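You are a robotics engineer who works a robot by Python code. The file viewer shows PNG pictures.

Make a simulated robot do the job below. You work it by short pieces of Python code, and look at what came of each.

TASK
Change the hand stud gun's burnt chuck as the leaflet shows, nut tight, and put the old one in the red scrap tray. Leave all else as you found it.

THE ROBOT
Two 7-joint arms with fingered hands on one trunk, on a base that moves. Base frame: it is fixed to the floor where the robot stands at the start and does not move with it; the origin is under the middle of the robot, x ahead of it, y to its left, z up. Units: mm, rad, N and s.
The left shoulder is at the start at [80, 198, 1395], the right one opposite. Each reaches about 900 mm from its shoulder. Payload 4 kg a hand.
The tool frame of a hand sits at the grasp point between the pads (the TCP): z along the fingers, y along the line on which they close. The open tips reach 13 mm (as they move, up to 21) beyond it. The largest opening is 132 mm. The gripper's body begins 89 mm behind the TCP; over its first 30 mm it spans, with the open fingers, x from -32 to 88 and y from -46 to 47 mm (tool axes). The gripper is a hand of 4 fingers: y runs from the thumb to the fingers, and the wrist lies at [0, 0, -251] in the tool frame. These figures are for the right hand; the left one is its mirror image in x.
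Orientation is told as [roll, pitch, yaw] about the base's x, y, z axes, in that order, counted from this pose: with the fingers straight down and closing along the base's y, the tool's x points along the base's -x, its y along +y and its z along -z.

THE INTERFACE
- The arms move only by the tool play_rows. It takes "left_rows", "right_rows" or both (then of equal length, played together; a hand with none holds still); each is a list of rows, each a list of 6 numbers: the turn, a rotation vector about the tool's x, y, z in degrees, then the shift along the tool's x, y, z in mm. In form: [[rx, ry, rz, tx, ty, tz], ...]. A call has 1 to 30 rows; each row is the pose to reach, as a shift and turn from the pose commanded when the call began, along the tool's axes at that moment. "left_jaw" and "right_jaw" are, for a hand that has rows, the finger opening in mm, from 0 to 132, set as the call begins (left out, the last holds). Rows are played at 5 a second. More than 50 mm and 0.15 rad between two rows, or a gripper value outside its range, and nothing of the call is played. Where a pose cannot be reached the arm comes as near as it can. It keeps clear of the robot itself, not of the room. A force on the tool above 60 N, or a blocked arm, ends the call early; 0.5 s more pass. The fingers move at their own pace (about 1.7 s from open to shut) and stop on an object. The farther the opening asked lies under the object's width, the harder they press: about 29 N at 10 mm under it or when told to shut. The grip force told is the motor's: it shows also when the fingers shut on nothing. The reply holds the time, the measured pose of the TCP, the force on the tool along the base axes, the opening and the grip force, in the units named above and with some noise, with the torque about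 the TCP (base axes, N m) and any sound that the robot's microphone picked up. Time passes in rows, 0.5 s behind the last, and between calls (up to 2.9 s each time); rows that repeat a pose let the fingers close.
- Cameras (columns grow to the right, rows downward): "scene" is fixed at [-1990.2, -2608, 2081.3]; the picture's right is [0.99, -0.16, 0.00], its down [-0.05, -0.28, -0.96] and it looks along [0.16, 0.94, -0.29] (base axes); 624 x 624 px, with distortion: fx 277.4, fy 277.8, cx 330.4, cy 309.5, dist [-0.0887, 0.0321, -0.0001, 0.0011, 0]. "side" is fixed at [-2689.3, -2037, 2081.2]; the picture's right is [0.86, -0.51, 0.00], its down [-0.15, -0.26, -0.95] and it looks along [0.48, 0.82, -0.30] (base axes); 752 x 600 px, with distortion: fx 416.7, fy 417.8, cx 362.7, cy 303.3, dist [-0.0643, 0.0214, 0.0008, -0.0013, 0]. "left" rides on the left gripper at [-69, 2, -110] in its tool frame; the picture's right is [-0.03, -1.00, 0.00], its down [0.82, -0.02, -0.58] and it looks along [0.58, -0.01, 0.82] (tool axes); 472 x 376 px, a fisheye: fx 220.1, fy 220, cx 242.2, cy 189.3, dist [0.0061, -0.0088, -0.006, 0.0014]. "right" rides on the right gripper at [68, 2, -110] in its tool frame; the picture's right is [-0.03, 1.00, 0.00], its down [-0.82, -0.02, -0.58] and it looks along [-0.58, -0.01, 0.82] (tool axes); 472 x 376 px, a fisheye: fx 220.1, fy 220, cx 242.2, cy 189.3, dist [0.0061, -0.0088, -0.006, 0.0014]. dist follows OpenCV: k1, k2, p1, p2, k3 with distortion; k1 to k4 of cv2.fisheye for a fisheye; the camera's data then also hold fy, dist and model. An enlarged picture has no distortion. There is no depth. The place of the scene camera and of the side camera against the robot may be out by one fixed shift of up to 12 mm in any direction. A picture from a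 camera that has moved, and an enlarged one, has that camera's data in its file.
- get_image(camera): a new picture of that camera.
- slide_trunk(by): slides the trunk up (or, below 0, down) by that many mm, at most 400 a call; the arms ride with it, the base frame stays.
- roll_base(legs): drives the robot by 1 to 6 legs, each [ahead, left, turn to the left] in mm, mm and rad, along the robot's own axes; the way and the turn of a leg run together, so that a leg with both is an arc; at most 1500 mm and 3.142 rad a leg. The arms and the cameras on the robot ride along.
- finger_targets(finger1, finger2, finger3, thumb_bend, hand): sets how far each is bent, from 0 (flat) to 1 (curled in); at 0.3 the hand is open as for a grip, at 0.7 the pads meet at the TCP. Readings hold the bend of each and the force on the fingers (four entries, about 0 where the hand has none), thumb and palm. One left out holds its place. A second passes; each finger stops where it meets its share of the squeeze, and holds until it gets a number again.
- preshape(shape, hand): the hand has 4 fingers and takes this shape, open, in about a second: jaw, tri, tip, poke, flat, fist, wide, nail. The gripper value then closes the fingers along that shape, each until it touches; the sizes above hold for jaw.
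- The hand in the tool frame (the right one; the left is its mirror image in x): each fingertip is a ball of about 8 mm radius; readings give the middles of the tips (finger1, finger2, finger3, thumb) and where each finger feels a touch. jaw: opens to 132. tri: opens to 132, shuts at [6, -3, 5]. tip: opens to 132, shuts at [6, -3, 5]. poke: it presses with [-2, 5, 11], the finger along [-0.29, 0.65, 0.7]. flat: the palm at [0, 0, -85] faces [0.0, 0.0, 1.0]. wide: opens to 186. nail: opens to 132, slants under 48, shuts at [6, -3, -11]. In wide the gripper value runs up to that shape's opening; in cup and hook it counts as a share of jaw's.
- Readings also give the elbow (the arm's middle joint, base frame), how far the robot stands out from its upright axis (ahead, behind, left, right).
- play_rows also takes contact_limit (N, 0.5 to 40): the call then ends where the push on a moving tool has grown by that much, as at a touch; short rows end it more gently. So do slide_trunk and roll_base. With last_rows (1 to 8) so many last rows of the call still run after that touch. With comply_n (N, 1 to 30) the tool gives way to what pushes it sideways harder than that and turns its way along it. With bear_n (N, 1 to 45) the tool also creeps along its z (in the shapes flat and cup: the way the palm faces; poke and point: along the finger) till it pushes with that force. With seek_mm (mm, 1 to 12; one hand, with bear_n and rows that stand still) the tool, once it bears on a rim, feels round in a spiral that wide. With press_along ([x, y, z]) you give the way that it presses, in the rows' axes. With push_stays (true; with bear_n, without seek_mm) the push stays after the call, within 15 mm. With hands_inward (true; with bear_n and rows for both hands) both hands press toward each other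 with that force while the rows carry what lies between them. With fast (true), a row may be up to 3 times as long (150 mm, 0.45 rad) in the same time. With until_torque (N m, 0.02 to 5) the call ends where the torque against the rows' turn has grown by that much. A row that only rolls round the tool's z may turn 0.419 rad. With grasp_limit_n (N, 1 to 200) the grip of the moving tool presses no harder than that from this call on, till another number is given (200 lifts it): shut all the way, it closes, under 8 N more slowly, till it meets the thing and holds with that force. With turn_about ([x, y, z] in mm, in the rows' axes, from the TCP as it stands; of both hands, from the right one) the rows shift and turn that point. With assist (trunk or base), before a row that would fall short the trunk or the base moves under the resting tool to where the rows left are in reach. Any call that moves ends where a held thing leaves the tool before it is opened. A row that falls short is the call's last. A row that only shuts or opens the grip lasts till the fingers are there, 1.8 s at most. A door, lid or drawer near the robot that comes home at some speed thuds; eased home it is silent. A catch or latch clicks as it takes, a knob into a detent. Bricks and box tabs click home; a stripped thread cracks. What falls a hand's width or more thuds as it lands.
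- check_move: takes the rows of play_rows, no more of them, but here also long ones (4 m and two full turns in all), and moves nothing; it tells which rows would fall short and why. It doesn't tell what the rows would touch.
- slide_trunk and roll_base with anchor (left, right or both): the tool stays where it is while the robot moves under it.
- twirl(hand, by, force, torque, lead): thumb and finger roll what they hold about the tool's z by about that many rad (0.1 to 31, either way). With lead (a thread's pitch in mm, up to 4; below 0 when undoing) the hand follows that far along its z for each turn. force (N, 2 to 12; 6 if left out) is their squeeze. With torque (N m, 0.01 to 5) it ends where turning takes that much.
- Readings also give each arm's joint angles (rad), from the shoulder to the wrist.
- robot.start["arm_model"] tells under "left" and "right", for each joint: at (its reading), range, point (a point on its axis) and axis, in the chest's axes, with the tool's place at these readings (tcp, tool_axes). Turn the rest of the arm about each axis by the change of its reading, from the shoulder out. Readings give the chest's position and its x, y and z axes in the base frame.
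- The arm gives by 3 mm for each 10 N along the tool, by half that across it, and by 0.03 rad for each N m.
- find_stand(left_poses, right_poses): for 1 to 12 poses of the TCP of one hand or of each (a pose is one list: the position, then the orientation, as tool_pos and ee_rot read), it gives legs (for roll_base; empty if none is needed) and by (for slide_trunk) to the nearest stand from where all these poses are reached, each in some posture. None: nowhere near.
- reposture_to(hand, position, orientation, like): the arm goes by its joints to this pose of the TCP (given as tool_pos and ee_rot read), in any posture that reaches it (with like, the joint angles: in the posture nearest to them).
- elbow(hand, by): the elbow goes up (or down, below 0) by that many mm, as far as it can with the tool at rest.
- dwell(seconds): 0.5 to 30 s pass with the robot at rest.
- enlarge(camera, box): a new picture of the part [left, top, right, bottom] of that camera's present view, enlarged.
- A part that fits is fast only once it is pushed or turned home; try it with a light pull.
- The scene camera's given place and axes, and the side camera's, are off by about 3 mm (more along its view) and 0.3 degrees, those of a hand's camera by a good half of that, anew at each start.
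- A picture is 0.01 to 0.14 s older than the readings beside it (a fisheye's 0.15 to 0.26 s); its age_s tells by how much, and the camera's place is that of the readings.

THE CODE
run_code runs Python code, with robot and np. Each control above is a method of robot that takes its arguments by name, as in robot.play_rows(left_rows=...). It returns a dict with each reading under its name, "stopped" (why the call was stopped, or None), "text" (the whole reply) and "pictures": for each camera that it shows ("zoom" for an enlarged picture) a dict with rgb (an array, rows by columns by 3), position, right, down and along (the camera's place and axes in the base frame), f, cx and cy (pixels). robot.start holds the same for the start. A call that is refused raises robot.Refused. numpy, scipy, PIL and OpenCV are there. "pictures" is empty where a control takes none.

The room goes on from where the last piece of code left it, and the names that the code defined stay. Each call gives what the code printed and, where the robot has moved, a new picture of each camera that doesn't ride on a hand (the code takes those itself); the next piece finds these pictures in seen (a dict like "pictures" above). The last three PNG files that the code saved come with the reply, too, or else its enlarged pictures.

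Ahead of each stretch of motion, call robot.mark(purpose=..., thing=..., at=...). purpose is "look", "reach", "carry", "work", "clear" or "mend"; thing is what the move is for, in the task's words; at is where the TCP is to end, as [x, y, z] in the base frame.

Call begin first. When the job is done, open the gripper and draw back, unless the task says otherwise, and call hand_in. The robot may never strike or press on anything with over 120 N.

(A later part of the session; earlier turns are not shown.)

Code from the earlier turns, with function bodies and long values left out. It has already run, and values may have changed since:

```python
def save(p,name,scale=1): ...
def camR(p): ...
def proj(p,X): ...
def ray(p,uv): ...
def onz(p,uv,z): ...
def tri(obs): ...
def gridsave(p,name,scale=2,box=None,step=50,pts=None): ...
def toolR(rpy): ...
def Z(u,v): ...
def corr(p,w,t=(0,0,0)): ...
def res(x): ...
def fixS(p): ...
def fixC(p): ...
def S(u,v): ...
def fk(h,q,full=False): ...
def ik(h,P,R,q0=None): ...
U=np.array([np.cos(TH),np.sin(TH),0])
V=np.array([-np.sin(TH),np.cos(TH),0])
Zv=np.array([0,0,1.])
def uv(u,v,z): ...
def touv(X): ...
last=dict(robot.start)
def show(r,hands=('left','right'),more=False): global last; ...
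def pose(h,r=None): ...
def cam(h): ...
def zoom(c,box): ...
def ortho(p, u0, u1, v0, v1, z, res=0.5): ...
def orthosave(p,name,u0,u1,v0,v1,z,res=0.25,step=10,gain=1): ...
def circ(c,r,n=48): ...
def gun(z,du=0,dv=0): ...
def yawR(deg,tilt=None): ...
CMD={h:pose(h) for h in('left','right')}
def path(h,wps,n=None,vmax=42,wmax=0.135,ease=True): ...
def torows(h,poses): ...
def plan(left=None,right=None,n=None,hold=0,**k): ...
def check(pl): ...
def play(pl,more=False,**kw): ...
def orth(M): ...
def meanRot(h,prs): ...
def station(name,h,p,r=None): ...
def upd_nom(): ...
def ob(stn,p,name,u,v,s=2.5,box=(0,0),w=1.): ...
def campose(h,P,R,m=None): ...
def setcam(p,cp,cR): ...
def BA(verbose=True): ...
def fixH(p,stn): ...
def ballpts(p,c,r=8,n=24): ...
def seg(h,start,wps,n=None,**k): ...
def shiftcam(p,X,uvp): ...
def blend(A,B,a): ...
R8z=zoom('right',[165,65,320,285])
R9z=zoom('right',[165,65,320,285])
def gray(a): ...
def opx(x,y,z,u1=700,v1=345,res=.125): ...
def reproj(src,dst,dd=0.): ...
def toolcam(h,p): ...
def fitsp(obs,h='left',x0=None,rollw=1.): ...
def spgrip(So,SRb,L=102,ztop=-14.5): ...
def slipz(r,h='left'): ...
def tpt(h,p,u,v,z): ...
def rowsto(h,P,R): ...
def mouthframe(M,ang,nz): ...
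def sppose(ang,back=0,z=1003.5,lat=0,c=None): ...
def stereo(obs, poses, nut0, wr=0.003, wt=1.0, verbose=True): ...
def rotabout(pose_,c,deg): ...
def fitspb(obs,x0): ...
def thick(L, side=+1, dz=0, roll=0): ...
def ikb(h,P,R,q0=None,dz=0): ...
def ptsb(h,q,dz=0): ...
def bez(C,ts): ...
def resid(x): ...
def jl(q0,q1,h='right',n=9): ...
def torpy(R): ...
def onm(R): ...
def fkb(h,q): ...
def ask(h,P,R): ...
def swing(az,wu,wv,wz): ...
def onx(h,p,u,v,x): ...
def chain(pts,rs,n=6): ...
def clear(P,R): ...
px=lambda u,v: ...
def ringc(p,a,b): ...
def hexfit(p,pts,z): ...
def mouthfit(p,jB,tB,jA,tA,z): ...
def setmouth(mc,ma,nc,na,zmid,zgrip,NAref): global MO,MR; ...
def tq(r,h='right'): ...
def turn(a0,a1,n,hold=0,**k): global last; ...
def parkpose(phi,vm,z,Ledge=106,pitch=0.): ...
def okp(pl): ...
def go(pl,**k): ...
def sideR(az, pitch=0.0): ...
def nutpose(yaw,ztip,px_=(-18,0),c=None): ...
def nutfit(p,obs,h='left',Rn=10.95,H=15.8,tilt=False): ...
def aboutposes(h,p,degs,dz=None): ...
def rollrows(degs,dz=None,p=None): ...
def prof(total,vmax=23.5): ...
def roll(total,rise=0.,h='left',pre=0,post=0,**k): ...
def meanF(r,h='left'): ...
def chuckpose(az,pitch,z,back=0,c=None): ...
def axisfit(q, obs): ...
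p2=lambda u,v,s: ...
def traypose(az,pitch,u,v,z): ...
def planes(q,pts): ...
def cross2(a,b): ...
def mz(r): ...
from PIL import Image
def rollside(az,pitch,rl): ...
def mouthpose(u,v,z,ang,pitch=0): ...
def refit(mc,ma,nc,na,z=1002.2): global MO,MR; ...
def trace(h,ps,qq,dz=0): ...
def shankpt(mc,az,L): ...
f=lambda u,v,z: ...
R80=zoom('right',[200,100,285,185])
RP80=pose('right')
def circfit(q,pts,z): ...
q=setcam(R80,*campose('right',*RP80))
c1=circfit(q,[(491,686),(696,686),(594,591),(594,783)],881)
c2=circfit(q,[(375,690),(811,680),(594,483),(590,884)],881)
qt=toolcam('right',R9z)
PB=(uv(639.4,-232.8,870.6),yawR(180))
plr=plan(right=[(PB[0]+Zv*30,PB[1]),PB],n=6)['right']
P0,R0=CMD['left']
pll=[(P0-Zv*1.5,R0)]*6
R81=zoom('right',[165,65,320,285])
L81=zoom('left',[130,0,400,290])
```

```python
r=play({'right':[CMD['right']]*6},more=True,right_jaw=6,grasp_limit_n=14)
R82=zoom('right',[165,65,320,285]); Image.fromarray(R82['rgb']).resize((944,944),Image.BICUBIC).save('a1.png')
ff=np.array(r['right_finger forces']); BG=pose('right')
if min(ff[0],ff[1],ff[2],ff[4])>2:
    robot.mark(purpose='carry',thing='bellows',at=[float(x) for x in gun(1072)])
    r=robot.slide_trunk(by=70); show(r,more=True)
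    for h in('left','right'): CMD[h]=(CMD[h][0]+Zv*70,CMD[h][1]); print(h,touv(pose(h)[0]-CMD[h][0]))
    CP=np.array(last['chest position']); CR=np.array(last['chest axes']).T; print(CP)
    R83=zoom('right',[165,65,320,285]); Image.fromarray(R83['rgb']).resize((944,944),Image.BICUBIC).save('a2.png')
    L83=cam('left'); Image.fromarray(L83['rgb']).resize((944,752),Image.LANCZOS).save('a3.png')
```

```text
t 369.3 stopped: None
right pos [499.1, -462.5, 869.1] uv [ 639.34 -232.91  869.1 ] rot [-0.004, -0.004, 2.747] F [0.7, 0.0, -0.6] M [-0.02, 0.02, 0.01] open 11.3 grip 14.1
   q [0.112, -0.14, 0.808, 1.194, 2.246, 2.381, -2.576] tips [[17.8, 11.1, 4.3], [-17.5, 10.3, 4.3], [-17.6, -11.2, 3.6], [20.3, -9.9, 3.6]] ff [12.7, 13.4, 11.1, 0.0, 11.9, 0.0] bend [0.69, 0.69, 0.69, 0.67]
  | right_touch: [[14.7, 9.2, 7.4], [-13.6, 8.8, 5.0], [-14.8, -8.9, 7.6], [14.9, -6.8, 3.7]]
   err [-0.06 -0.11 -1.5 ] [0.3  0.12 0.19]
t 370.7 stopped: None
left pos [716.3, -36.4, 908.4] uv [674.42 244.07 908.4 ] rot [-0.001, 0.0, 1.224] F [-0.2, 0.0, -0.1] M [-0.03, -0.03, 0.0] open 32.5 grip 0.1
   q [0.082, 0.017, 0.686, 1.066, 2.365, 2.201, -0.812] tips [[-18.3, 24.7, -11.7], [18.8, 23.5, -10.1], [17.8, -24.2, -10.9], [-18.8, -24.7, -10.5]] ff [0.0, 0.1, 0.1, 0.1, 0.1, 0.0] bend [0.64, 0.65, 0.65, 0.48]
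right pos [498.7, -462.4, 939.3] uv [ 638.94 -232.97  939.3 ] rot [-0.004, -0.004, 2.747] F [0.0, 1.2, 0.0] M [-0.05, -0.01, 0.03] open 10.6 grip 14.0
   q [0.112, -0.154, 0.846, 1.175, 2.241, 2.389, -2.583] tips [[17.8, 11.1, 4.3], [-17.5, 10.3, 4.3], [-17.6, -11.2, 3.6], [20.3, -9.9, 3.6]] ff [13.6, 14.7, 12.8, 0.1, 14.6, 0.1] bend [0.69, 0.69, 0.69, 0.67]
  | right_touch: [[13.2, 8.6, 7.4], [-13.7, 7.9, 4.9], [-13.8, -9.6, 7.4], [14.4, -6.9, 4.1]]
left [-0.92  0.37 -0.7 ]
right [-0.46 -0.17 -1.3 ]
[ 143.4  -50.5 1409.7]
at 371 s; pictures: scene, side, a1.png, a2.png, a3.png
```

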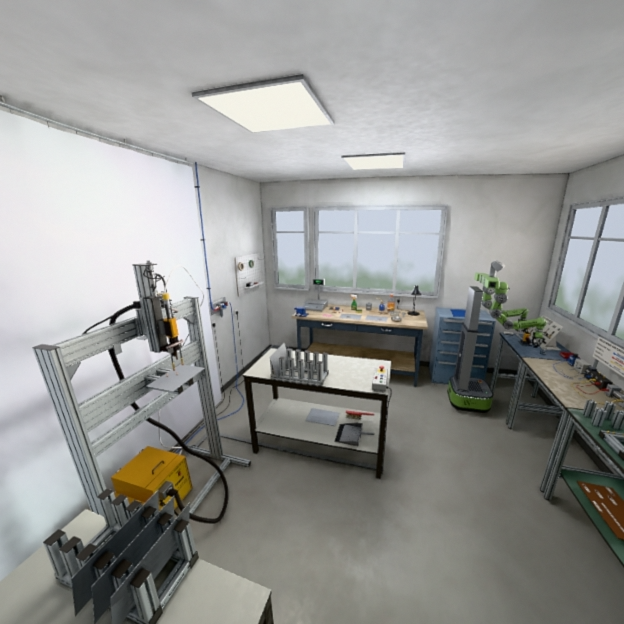

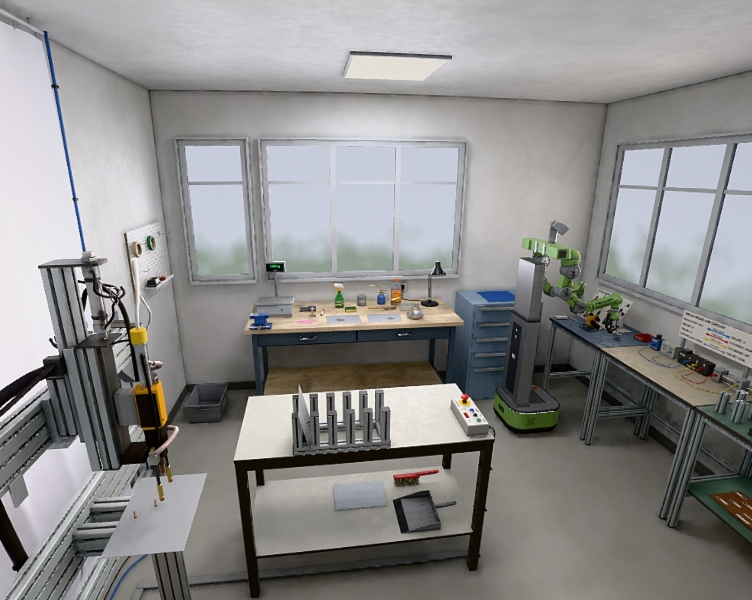

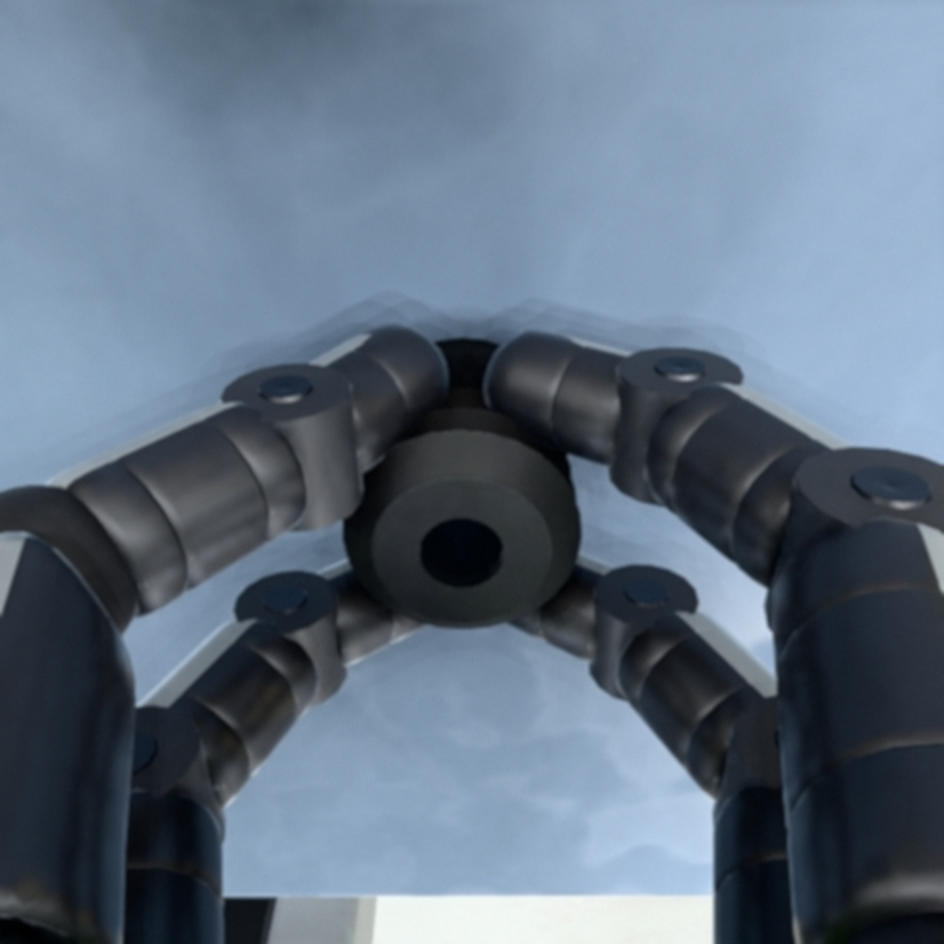

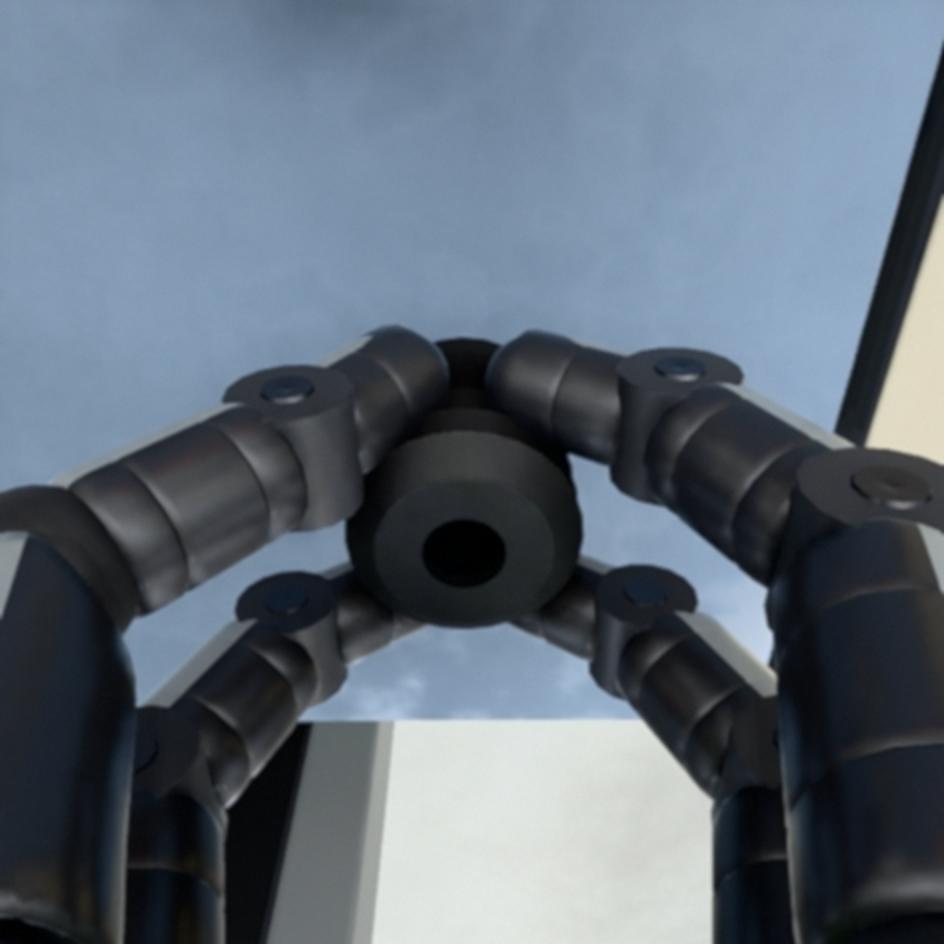

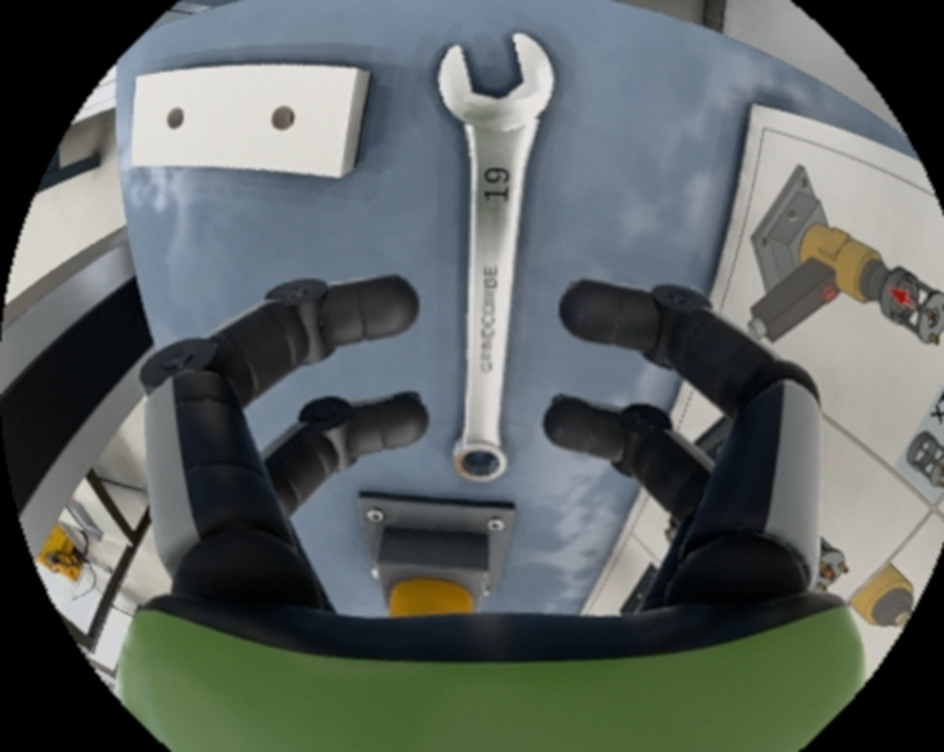

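```python
R83b=zoom('right',[205,130,280,225]); Image.fromarray((np.clip(R83b['rgb'].astype(float)*1.8,0,255)).astype(np.uint8)).resize((1180,1180),Image.BICUBIC).save('a1.png')
q=setcam(L83,*campose('left',*pose('left')))
print('spanner ring',touv(onz(q,(481/2-.25,461/2-.25),851)),'mouth',touv(onz(q,(493/2-.25,76/2-.25),847.3)))
dd=U*0.17-V*0.985; ax=np.cross(-Zv,dd); ax/=np.linalg.norm(ax)
LS=(uv(618,235,985),yawR(99.8,ax*np.radians(30)))
cp,cR=campose('left',*LS); print(touv(cp),proj(setcam(L83,cp,cR),gun(1000)))
BUP=(gun(1070),yawR(180))
pl=plan(left=[LS],right=[(uv(645,-170,1010),yawR(180)),(uv(652,-50,1066),yawR(180)),BUP]); okp(pl)
print(ikb('left',*LS,np.array(last['left_joint angles'])), touv(LS[0]-251*LS[1][:,2]))
```

```text
spanner ring [679.95 138.19 851.  ] mouth [670.46 322.78 847.3 ]
[ 596.98  345.16 1046.41] [[239.8  252.29]]
10 rows: every row is in reach
(array([ 0.39, -0.22,  0.89,  1.23,  2.65,  2.58, -1.07]), np.float64(0.00037527628957170116)) [ 596.66  358.67 1202.37]
at 371 s; pictures: scene, side, a1.png
```

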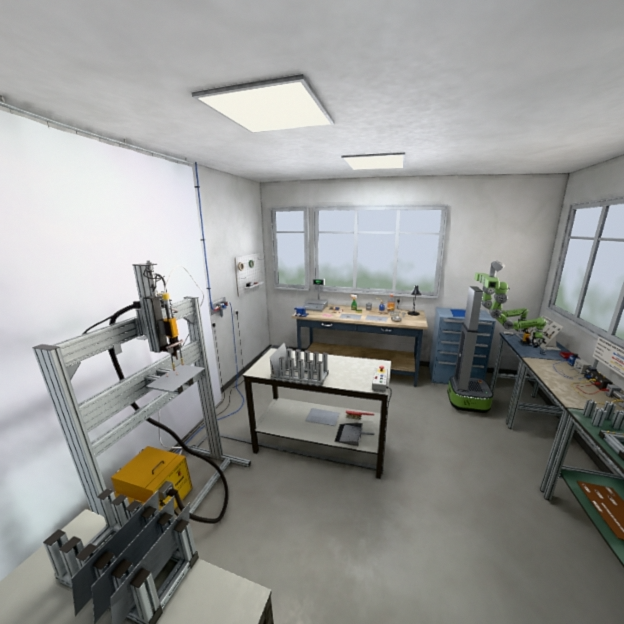

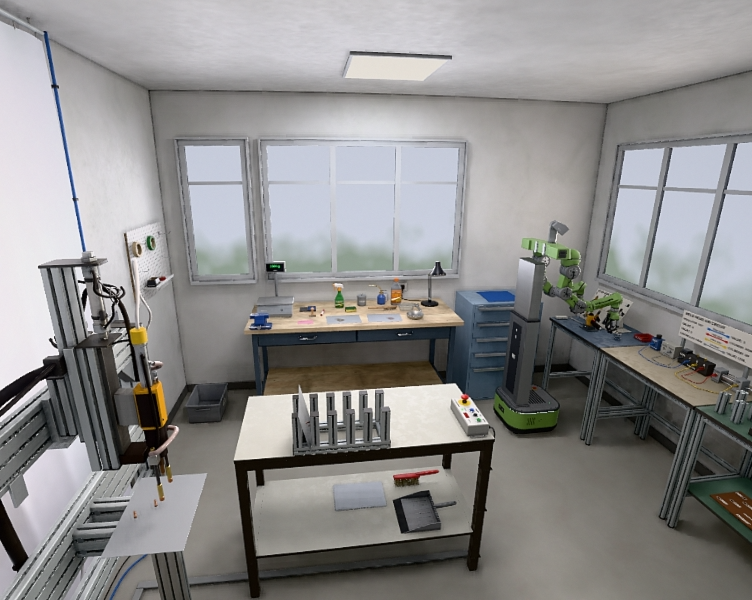

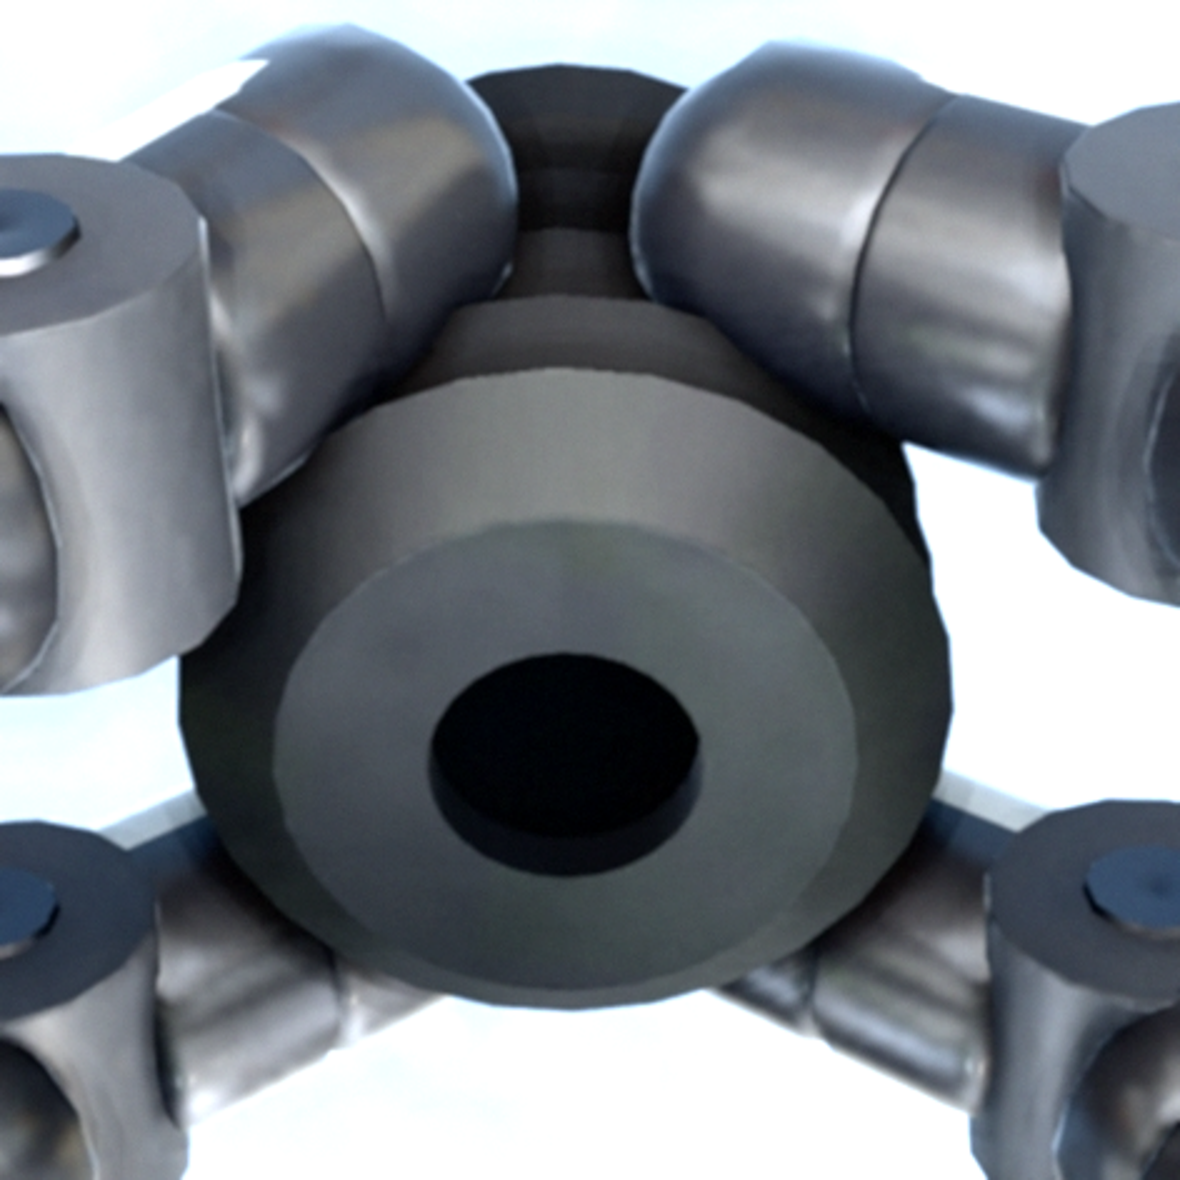

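```python
qt=toolcam('right',R83b)
def circT(qt,pts,z):
    X=np.array([onz(qt,px(*a),z)[:2] for a in pts]); A=np.c_[2*X,np.ones(len(X))]; s=np.linalg.lstsq(A,(X**2).sum(1),rcond=None)[0]; c=s[:2]; r=np.sqrt(s[2]+c@c); return c,round(r,2),np.linalg.norm(X-c,axis=1)-r
for z in(-12,-14,-16): print(z,circT(qt,[(273,770),(857,750),(566,519),(566,990)],z),circT(qt,[(179,700),(953,690),(566,367),(570,1009)],z+4.6))
print('bottom far',onz(qt,px(563,64),23.5),onz(qt,px(563,64),25.5))
robot.mark(purpose='carry',thing='bellows',at=[float(x) for x in gun(1005)])
r=go(plan(left=[LS],right=[(uv(645,-170,1010),yawR(180)),(uv(652,-50,1066),yawR(180)),BUP],n=11),left_jaw=60)
print(r['right_joint angles'])
L84=zoom('left',[205,225,275,305]); Image.fromarray(L84['rgb']).resize((1180,1180),Image.BICUBIC).save('a1.png')
R84=zoom('right',[195,85,290,200]); Image.fromarray(R84['rgb']).resize((1180,1180),Image.BICUBIC).save('a2.png')
```

```text
-12 (array([-2.44, -0.99]), np.float64(13.33), array([ 0.05,  0.05, -0.05, -0.04])) (array([-2.61, -0.96]), np.float64(18.3), array([-0.05, -0.05,  0.06,  0.05]))
-14 (array([-0.99, -0.93]), np.float64(13.06), array([ 0.05,  0.05, -0.05, -0.04])) (array([-1.22, -0.91]), np.float64(17.94), array([-0.05, -0.05,  0.06,  0.05]))
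-16 (array([ 0.47, -0.88]), np.float64(12.79), array([ 0.04,  0.04, -0.05, -0.04])) (array([ 0.17, -0.86]), np.float64(17.59), array([-0.05, -0.05,  0.05,  0.05]))
bottom far [17.47 -0.76 23.5 ] [16.7 -0.8 25.5]
11 rows: every row is in reach
t 374.1 stopped: None
left pos [658.5, -22.8, 984.6] uv [615.87 234.2  984.6 ] rot [-0.004, 0.522, 1.344] F [0.5, 0.2, 0.2] M [0.02, -0.02, 0.01] open 59.6 grip 0.0
right pos [614.3, -224.2, 1069.7] uv [ 653.18   31.41 1069.7 ] rot [-0.004, -0.004, 2.747] F [0.0, -0.4, -0.4] M [0.01, 0.01, -0.02] open 10.5 grip 13.4
  | right_touch: [[14.2, 9.5, 7.4], [-14.6, 6.9, 3.8], [-14.1, -9.4, 7.4], [15.1, -6.8, 3.9]]
   err [-2.13 -0.8  -0.4 ] [ 0.04 -0.22  0.12]
   err [-0.72 -0.29 -0.3 ] [0.3  0.12 0.19]
[-0.475, 0.106, 1.089, 0.838, 1.936, 2.77, -2.304]
at 374 s; pictures: scene, side, a1.png, a2.png
```

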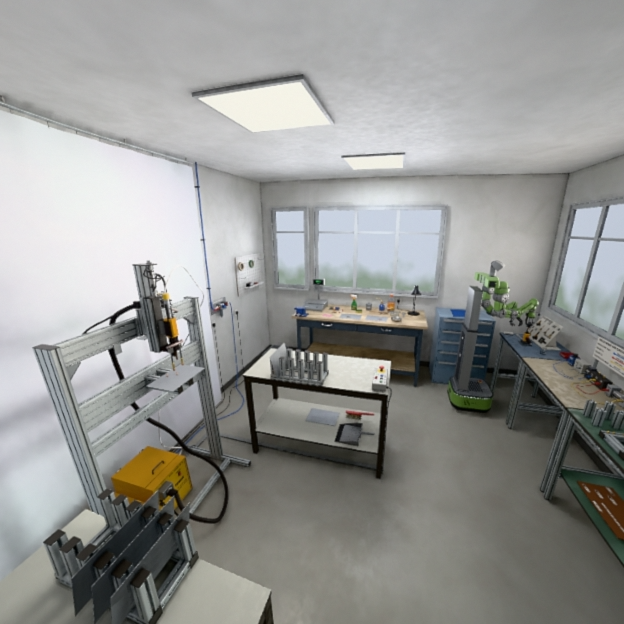

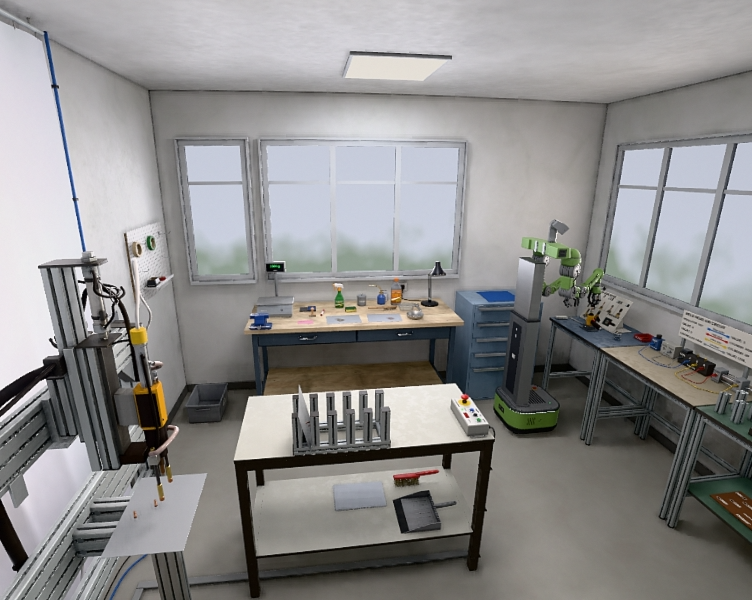

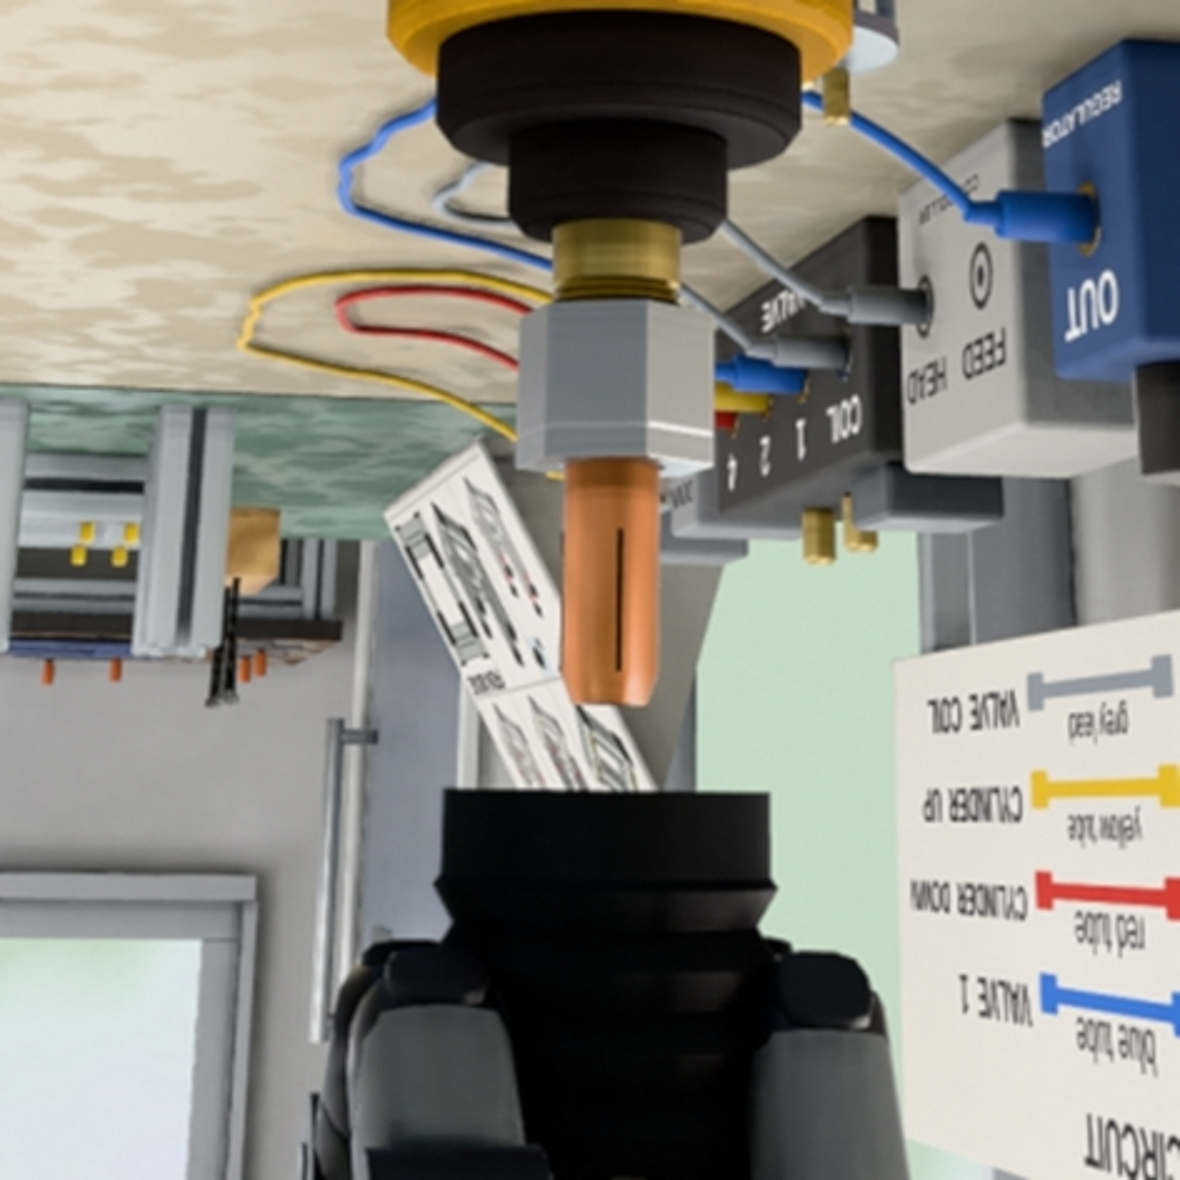

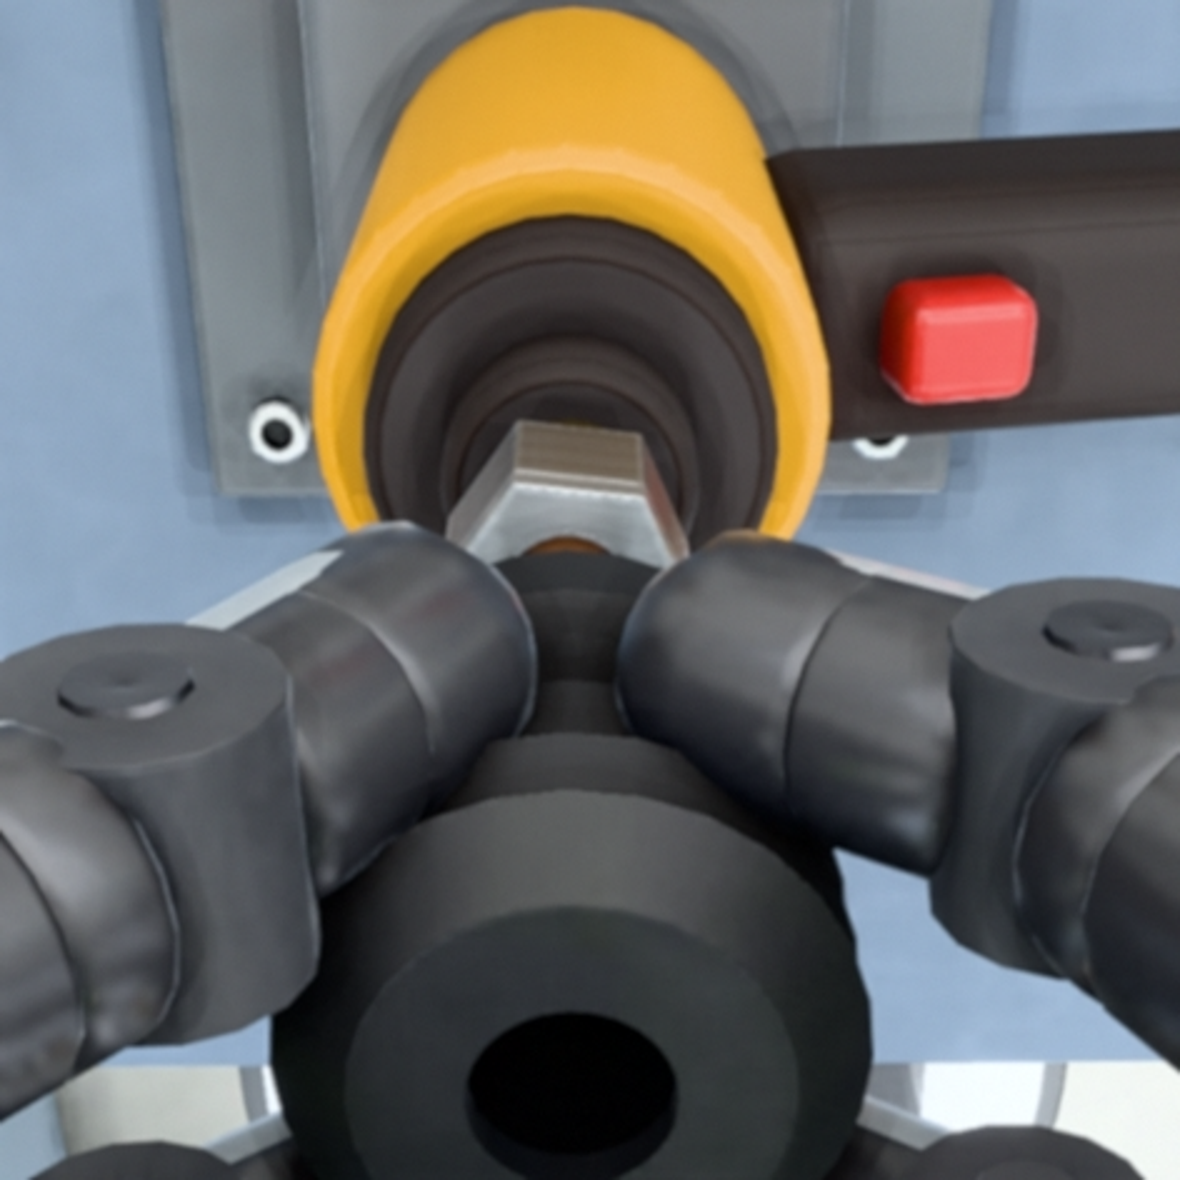

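```python
RPp=pose('right'); q=setcam(R84,*campose('right',*RPp))
gb=planes(q,[(314,400),(830,400)]); gs=planes(q,[(366,440),(778,440)]); bb=planes(q,[(271,1040),(873,1040)])
def mid(pl_,u):
    vs=[(d-n[0]*u)/n[1] for n,d in pl_]; return np.mean(vs),abs(vs[0]-vs[1])/2
print('body',mid(gb,653.5),'seat',mid(gs,653.5),'bellows',mid(bb,653.5))
print('bellows top/bottom by tool',touv(RPp[0]+RPp[1]@np.array([-1,-0.92,-14])),touv(RPp[0]+RPp[1]@np.array([-0.3,-0.8,26.5])))
ql_=setcam(L84,*campose('left',*pose('left')))
def midu(pl_,v):
    us=[(d-n[1]*v)/n[0] for n,d in pl_]; return np.mean(us),abs(us[0]-us[1])/2
for nm,pts in(('seat',[(437,80),(802,80)]),('collar',[(509,175),(727,175)]),('chuck',[(564,600),(659,600)]),('bel',[(444,795),(769,795)]),('belrib',[(434,884),(777,886)])): print(nm,midu(planes(ql_,pts),31.7))
def zat(q,pt,u=654,v=31.7,r=0):
    o,d=ray(q,px(*pt)); c=uv(u,v,0); t=(np.linalg.norm((c-o)[:2])-r)/np.linalg.norm(d[:2]); return (o+t*d)[2]
print('z chuck top',zat(ql_,(611,705)),'bel bottom',zat(ql_,(606,791),r=17),'nut',zat(ql_,(520,315)),zat(ql_,(517,468)),'seat top near',zat(ql_,(618,120),r=13),'body top near',zat(ql_,(618,10),r=20.7))
```

```text
body (np.float64(33.472418762536755), np.float64(27.488063686288704)) seat (np.float64(33.27092745216936), np.float64(20.89972464299598)) bellows (np.float64(32.26002735027126), np.float64(17.79582440381099))
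bellows top/bottom by tool [ 652.23   32.27 1083.71] [ 652.77   32.32 1043.2 ]
seat (np.float64(655.0382857152831), np.float64(21.42060991096855))
collar (np.float64(654.8323993691099), np.float64(12.610053879749103))
chuck (np.float64(654.6781258395937), np.float64(5.165920084996401))
bel (np.float64(654.5975786976115), np.float64(17.197587216804322))
belrib (np.float64(654.6390818285095), np.float64(17.93132211759206))
z chuck top 1033.9632780504198 bel bottom 1042.4418558928062 nut 994.0584621817673 1010.3031770458789 seat top near 975.1018363279894 body top near 964.8574695048251
at 374 s; pictures: none, as the robot has not moved
```

```python
P0,R0=CMD['right']; PB0=P0+V*0.6+U*0.1
robot.mark(purpose='work',thing='bellows onto the gun',at=[float(x) for x in PB0-Zv*67])
r=go({'right':[(PB0-Zv*z,R0) for z in (8,18,28,38,46,53,58)]},contact_limit=5)
L85=zoom('left',[205,225,275,305]); Image.fromarray(L85['rgb'][::-1,::-1]).resize((944,944),Image.BICUBIC).save('a1.png')
R85=zoom('right',[195,110,290,225]); Image.fromarray(R85['rgb']).resize((944,944),Image.BICUBIC).save('a2.png')
```

```text
7 rows: every row is in reach
t 377.0 stopped: None
right pos [615.5, -223.8, 1010.7] uv [ 654.13   32.25 1010.7 ] rot [-0.002, -0.004, 2.747] F [0.8, 0.2, 0.1] M [0.0, -0.04, 0.0] open 9.9 grip 11.6
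  | right_touch: [[13.9, 8.6, 7.7], [-13.9, 8.3, 4.2], [-13.4, -7.9, 8.3], [15.5, -7.6, 3.5]]
   err [ 0.13 -0.05 -1.3 ] [0.19 0.17 0.19]
at 377 s; pictures: scene, side, a1.png, a2.png
```

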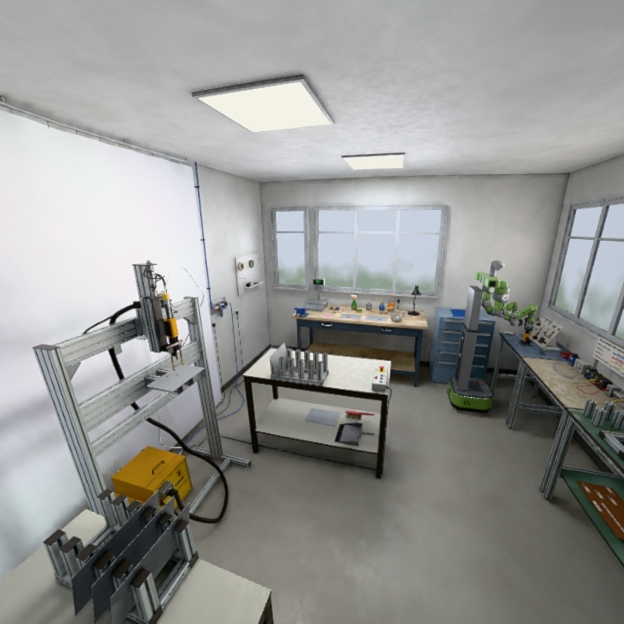

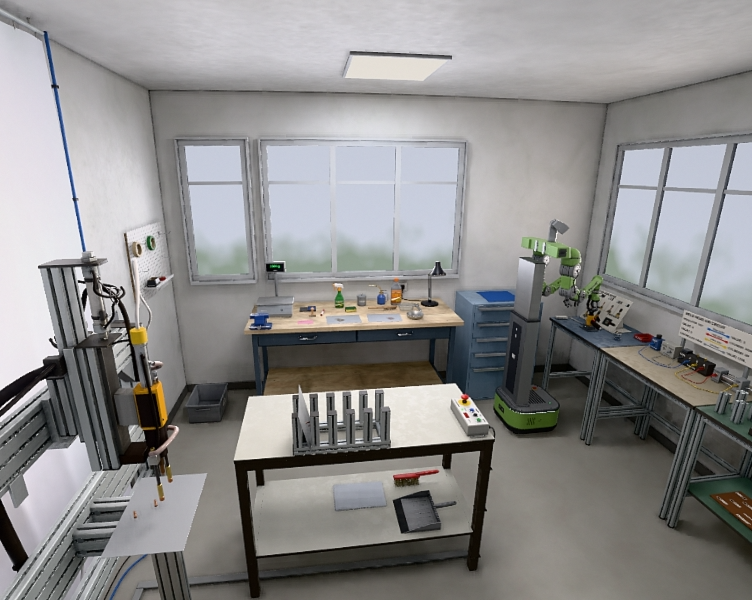

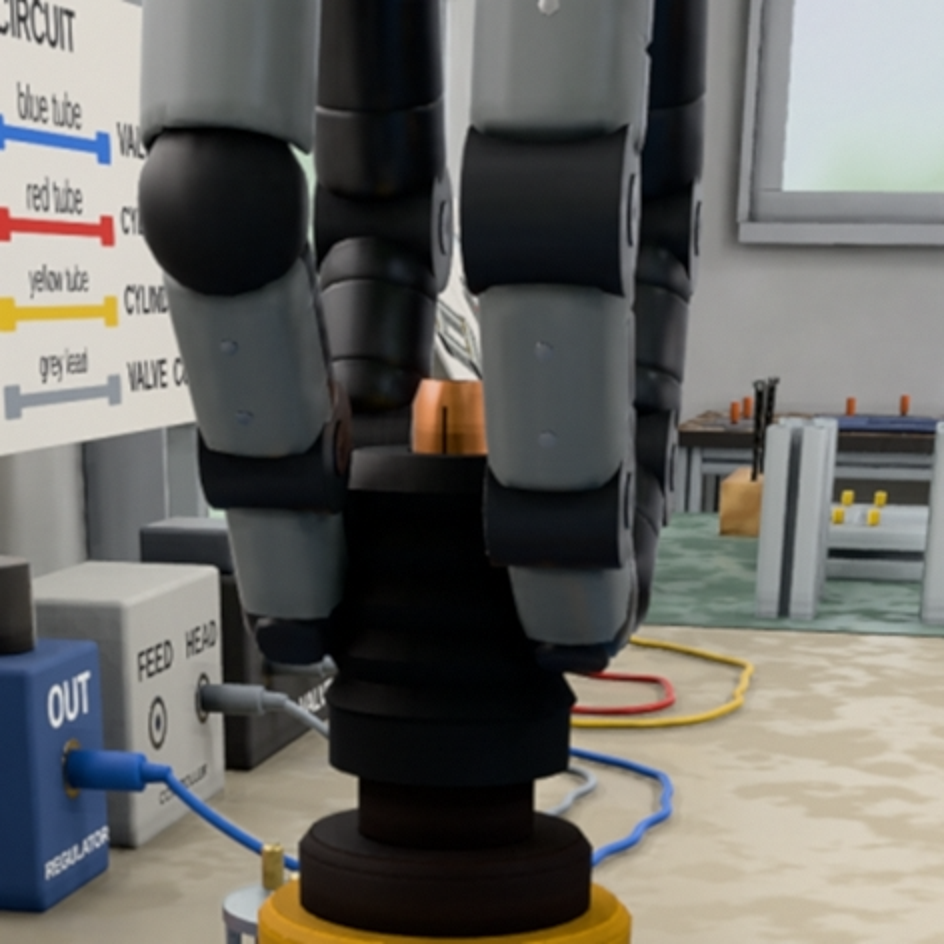

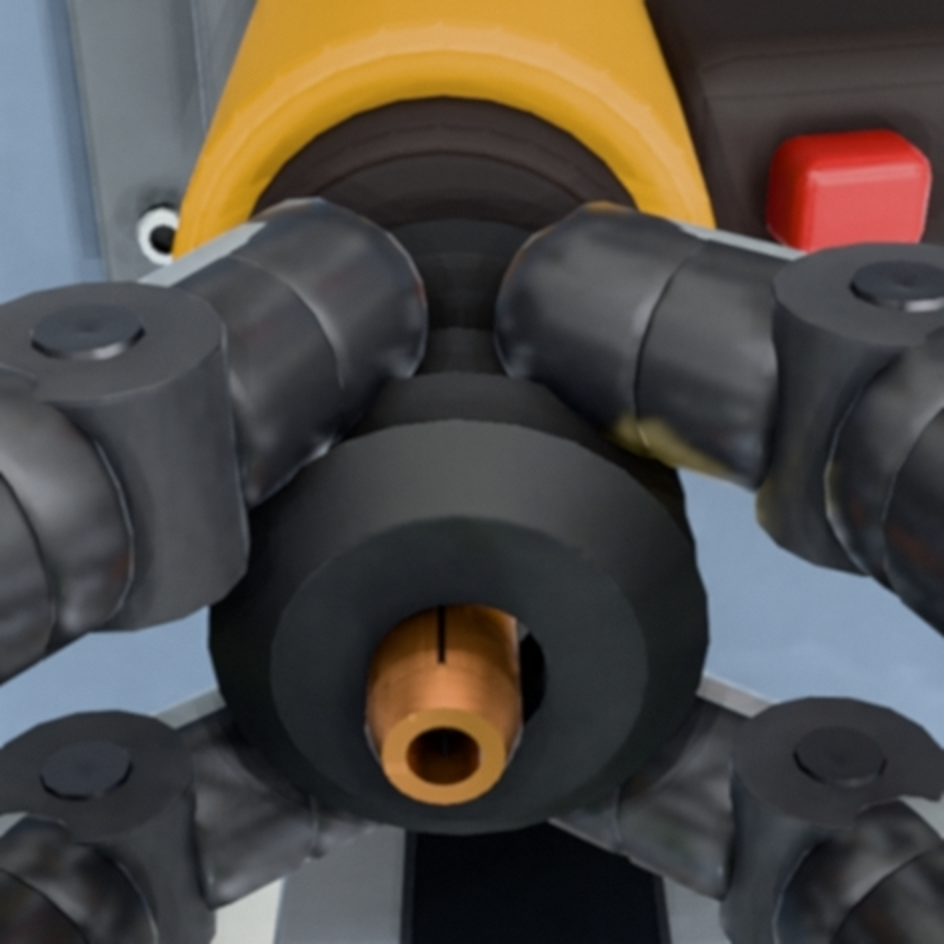

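```python
P0,R0=CMD['right']; P1=P0+V*0.9+U*0.3
r=go({'right':[(P1-Zv*z,R0) for z in (0.7,2.5,4.5,6.5,8.5,10.5,12.5,14.5,16.5)]},more=True,contact_limit=18)
L86=zoom('left',[205,225,275,305]); Image.fromarray(L86['rgb'][::-1,::-1]).resize((944,944),Image.BICUBIC).save('a1.png')
R86=zoom('right',[195,110,290,225]); Image.fromarray(R86['rgb']).resize((944,944),Image.BICUBIC).save('a2.png')
```

```text
9 rows: every row is in reach
t 379.3 stopped: None
right pos [616.2, -223.7, 1002.3] uv [ 654.74   32.61 1002.3 ] rot [-0.004, -0.002, 2.746] F [-4.4, 0.0, 16.0] M [-0.02, 0.07, 0.04] open 10.9 grip 14.0
   q [-0.475, 0.138, 0.812, 0.974, 2.171, 2.489, -2.068] tips [[17.8, 11.1, 4.3], [-18.2, 10.5, 3.7], [-17.7, -11.0, 3.0], [18.7, -9.0, 3.8]] ff [19.0, 20.1, 23.3, 0.1, 20.3, 0.0] bend [0.69, 0.69, 0.69, 0.68]
  | right_touch: [[13.5, 9.1, 8.7], [-14.0, 7.8, 6.1], [-14.2, -7.9, 8.8], [15.7, -7.4, 3.9]]
   err [ 0.44 -0.59  6.8 ] [0.26 0.02 0.14]
at 379 s; pictures: scene, side, a1.png, a2.png
```

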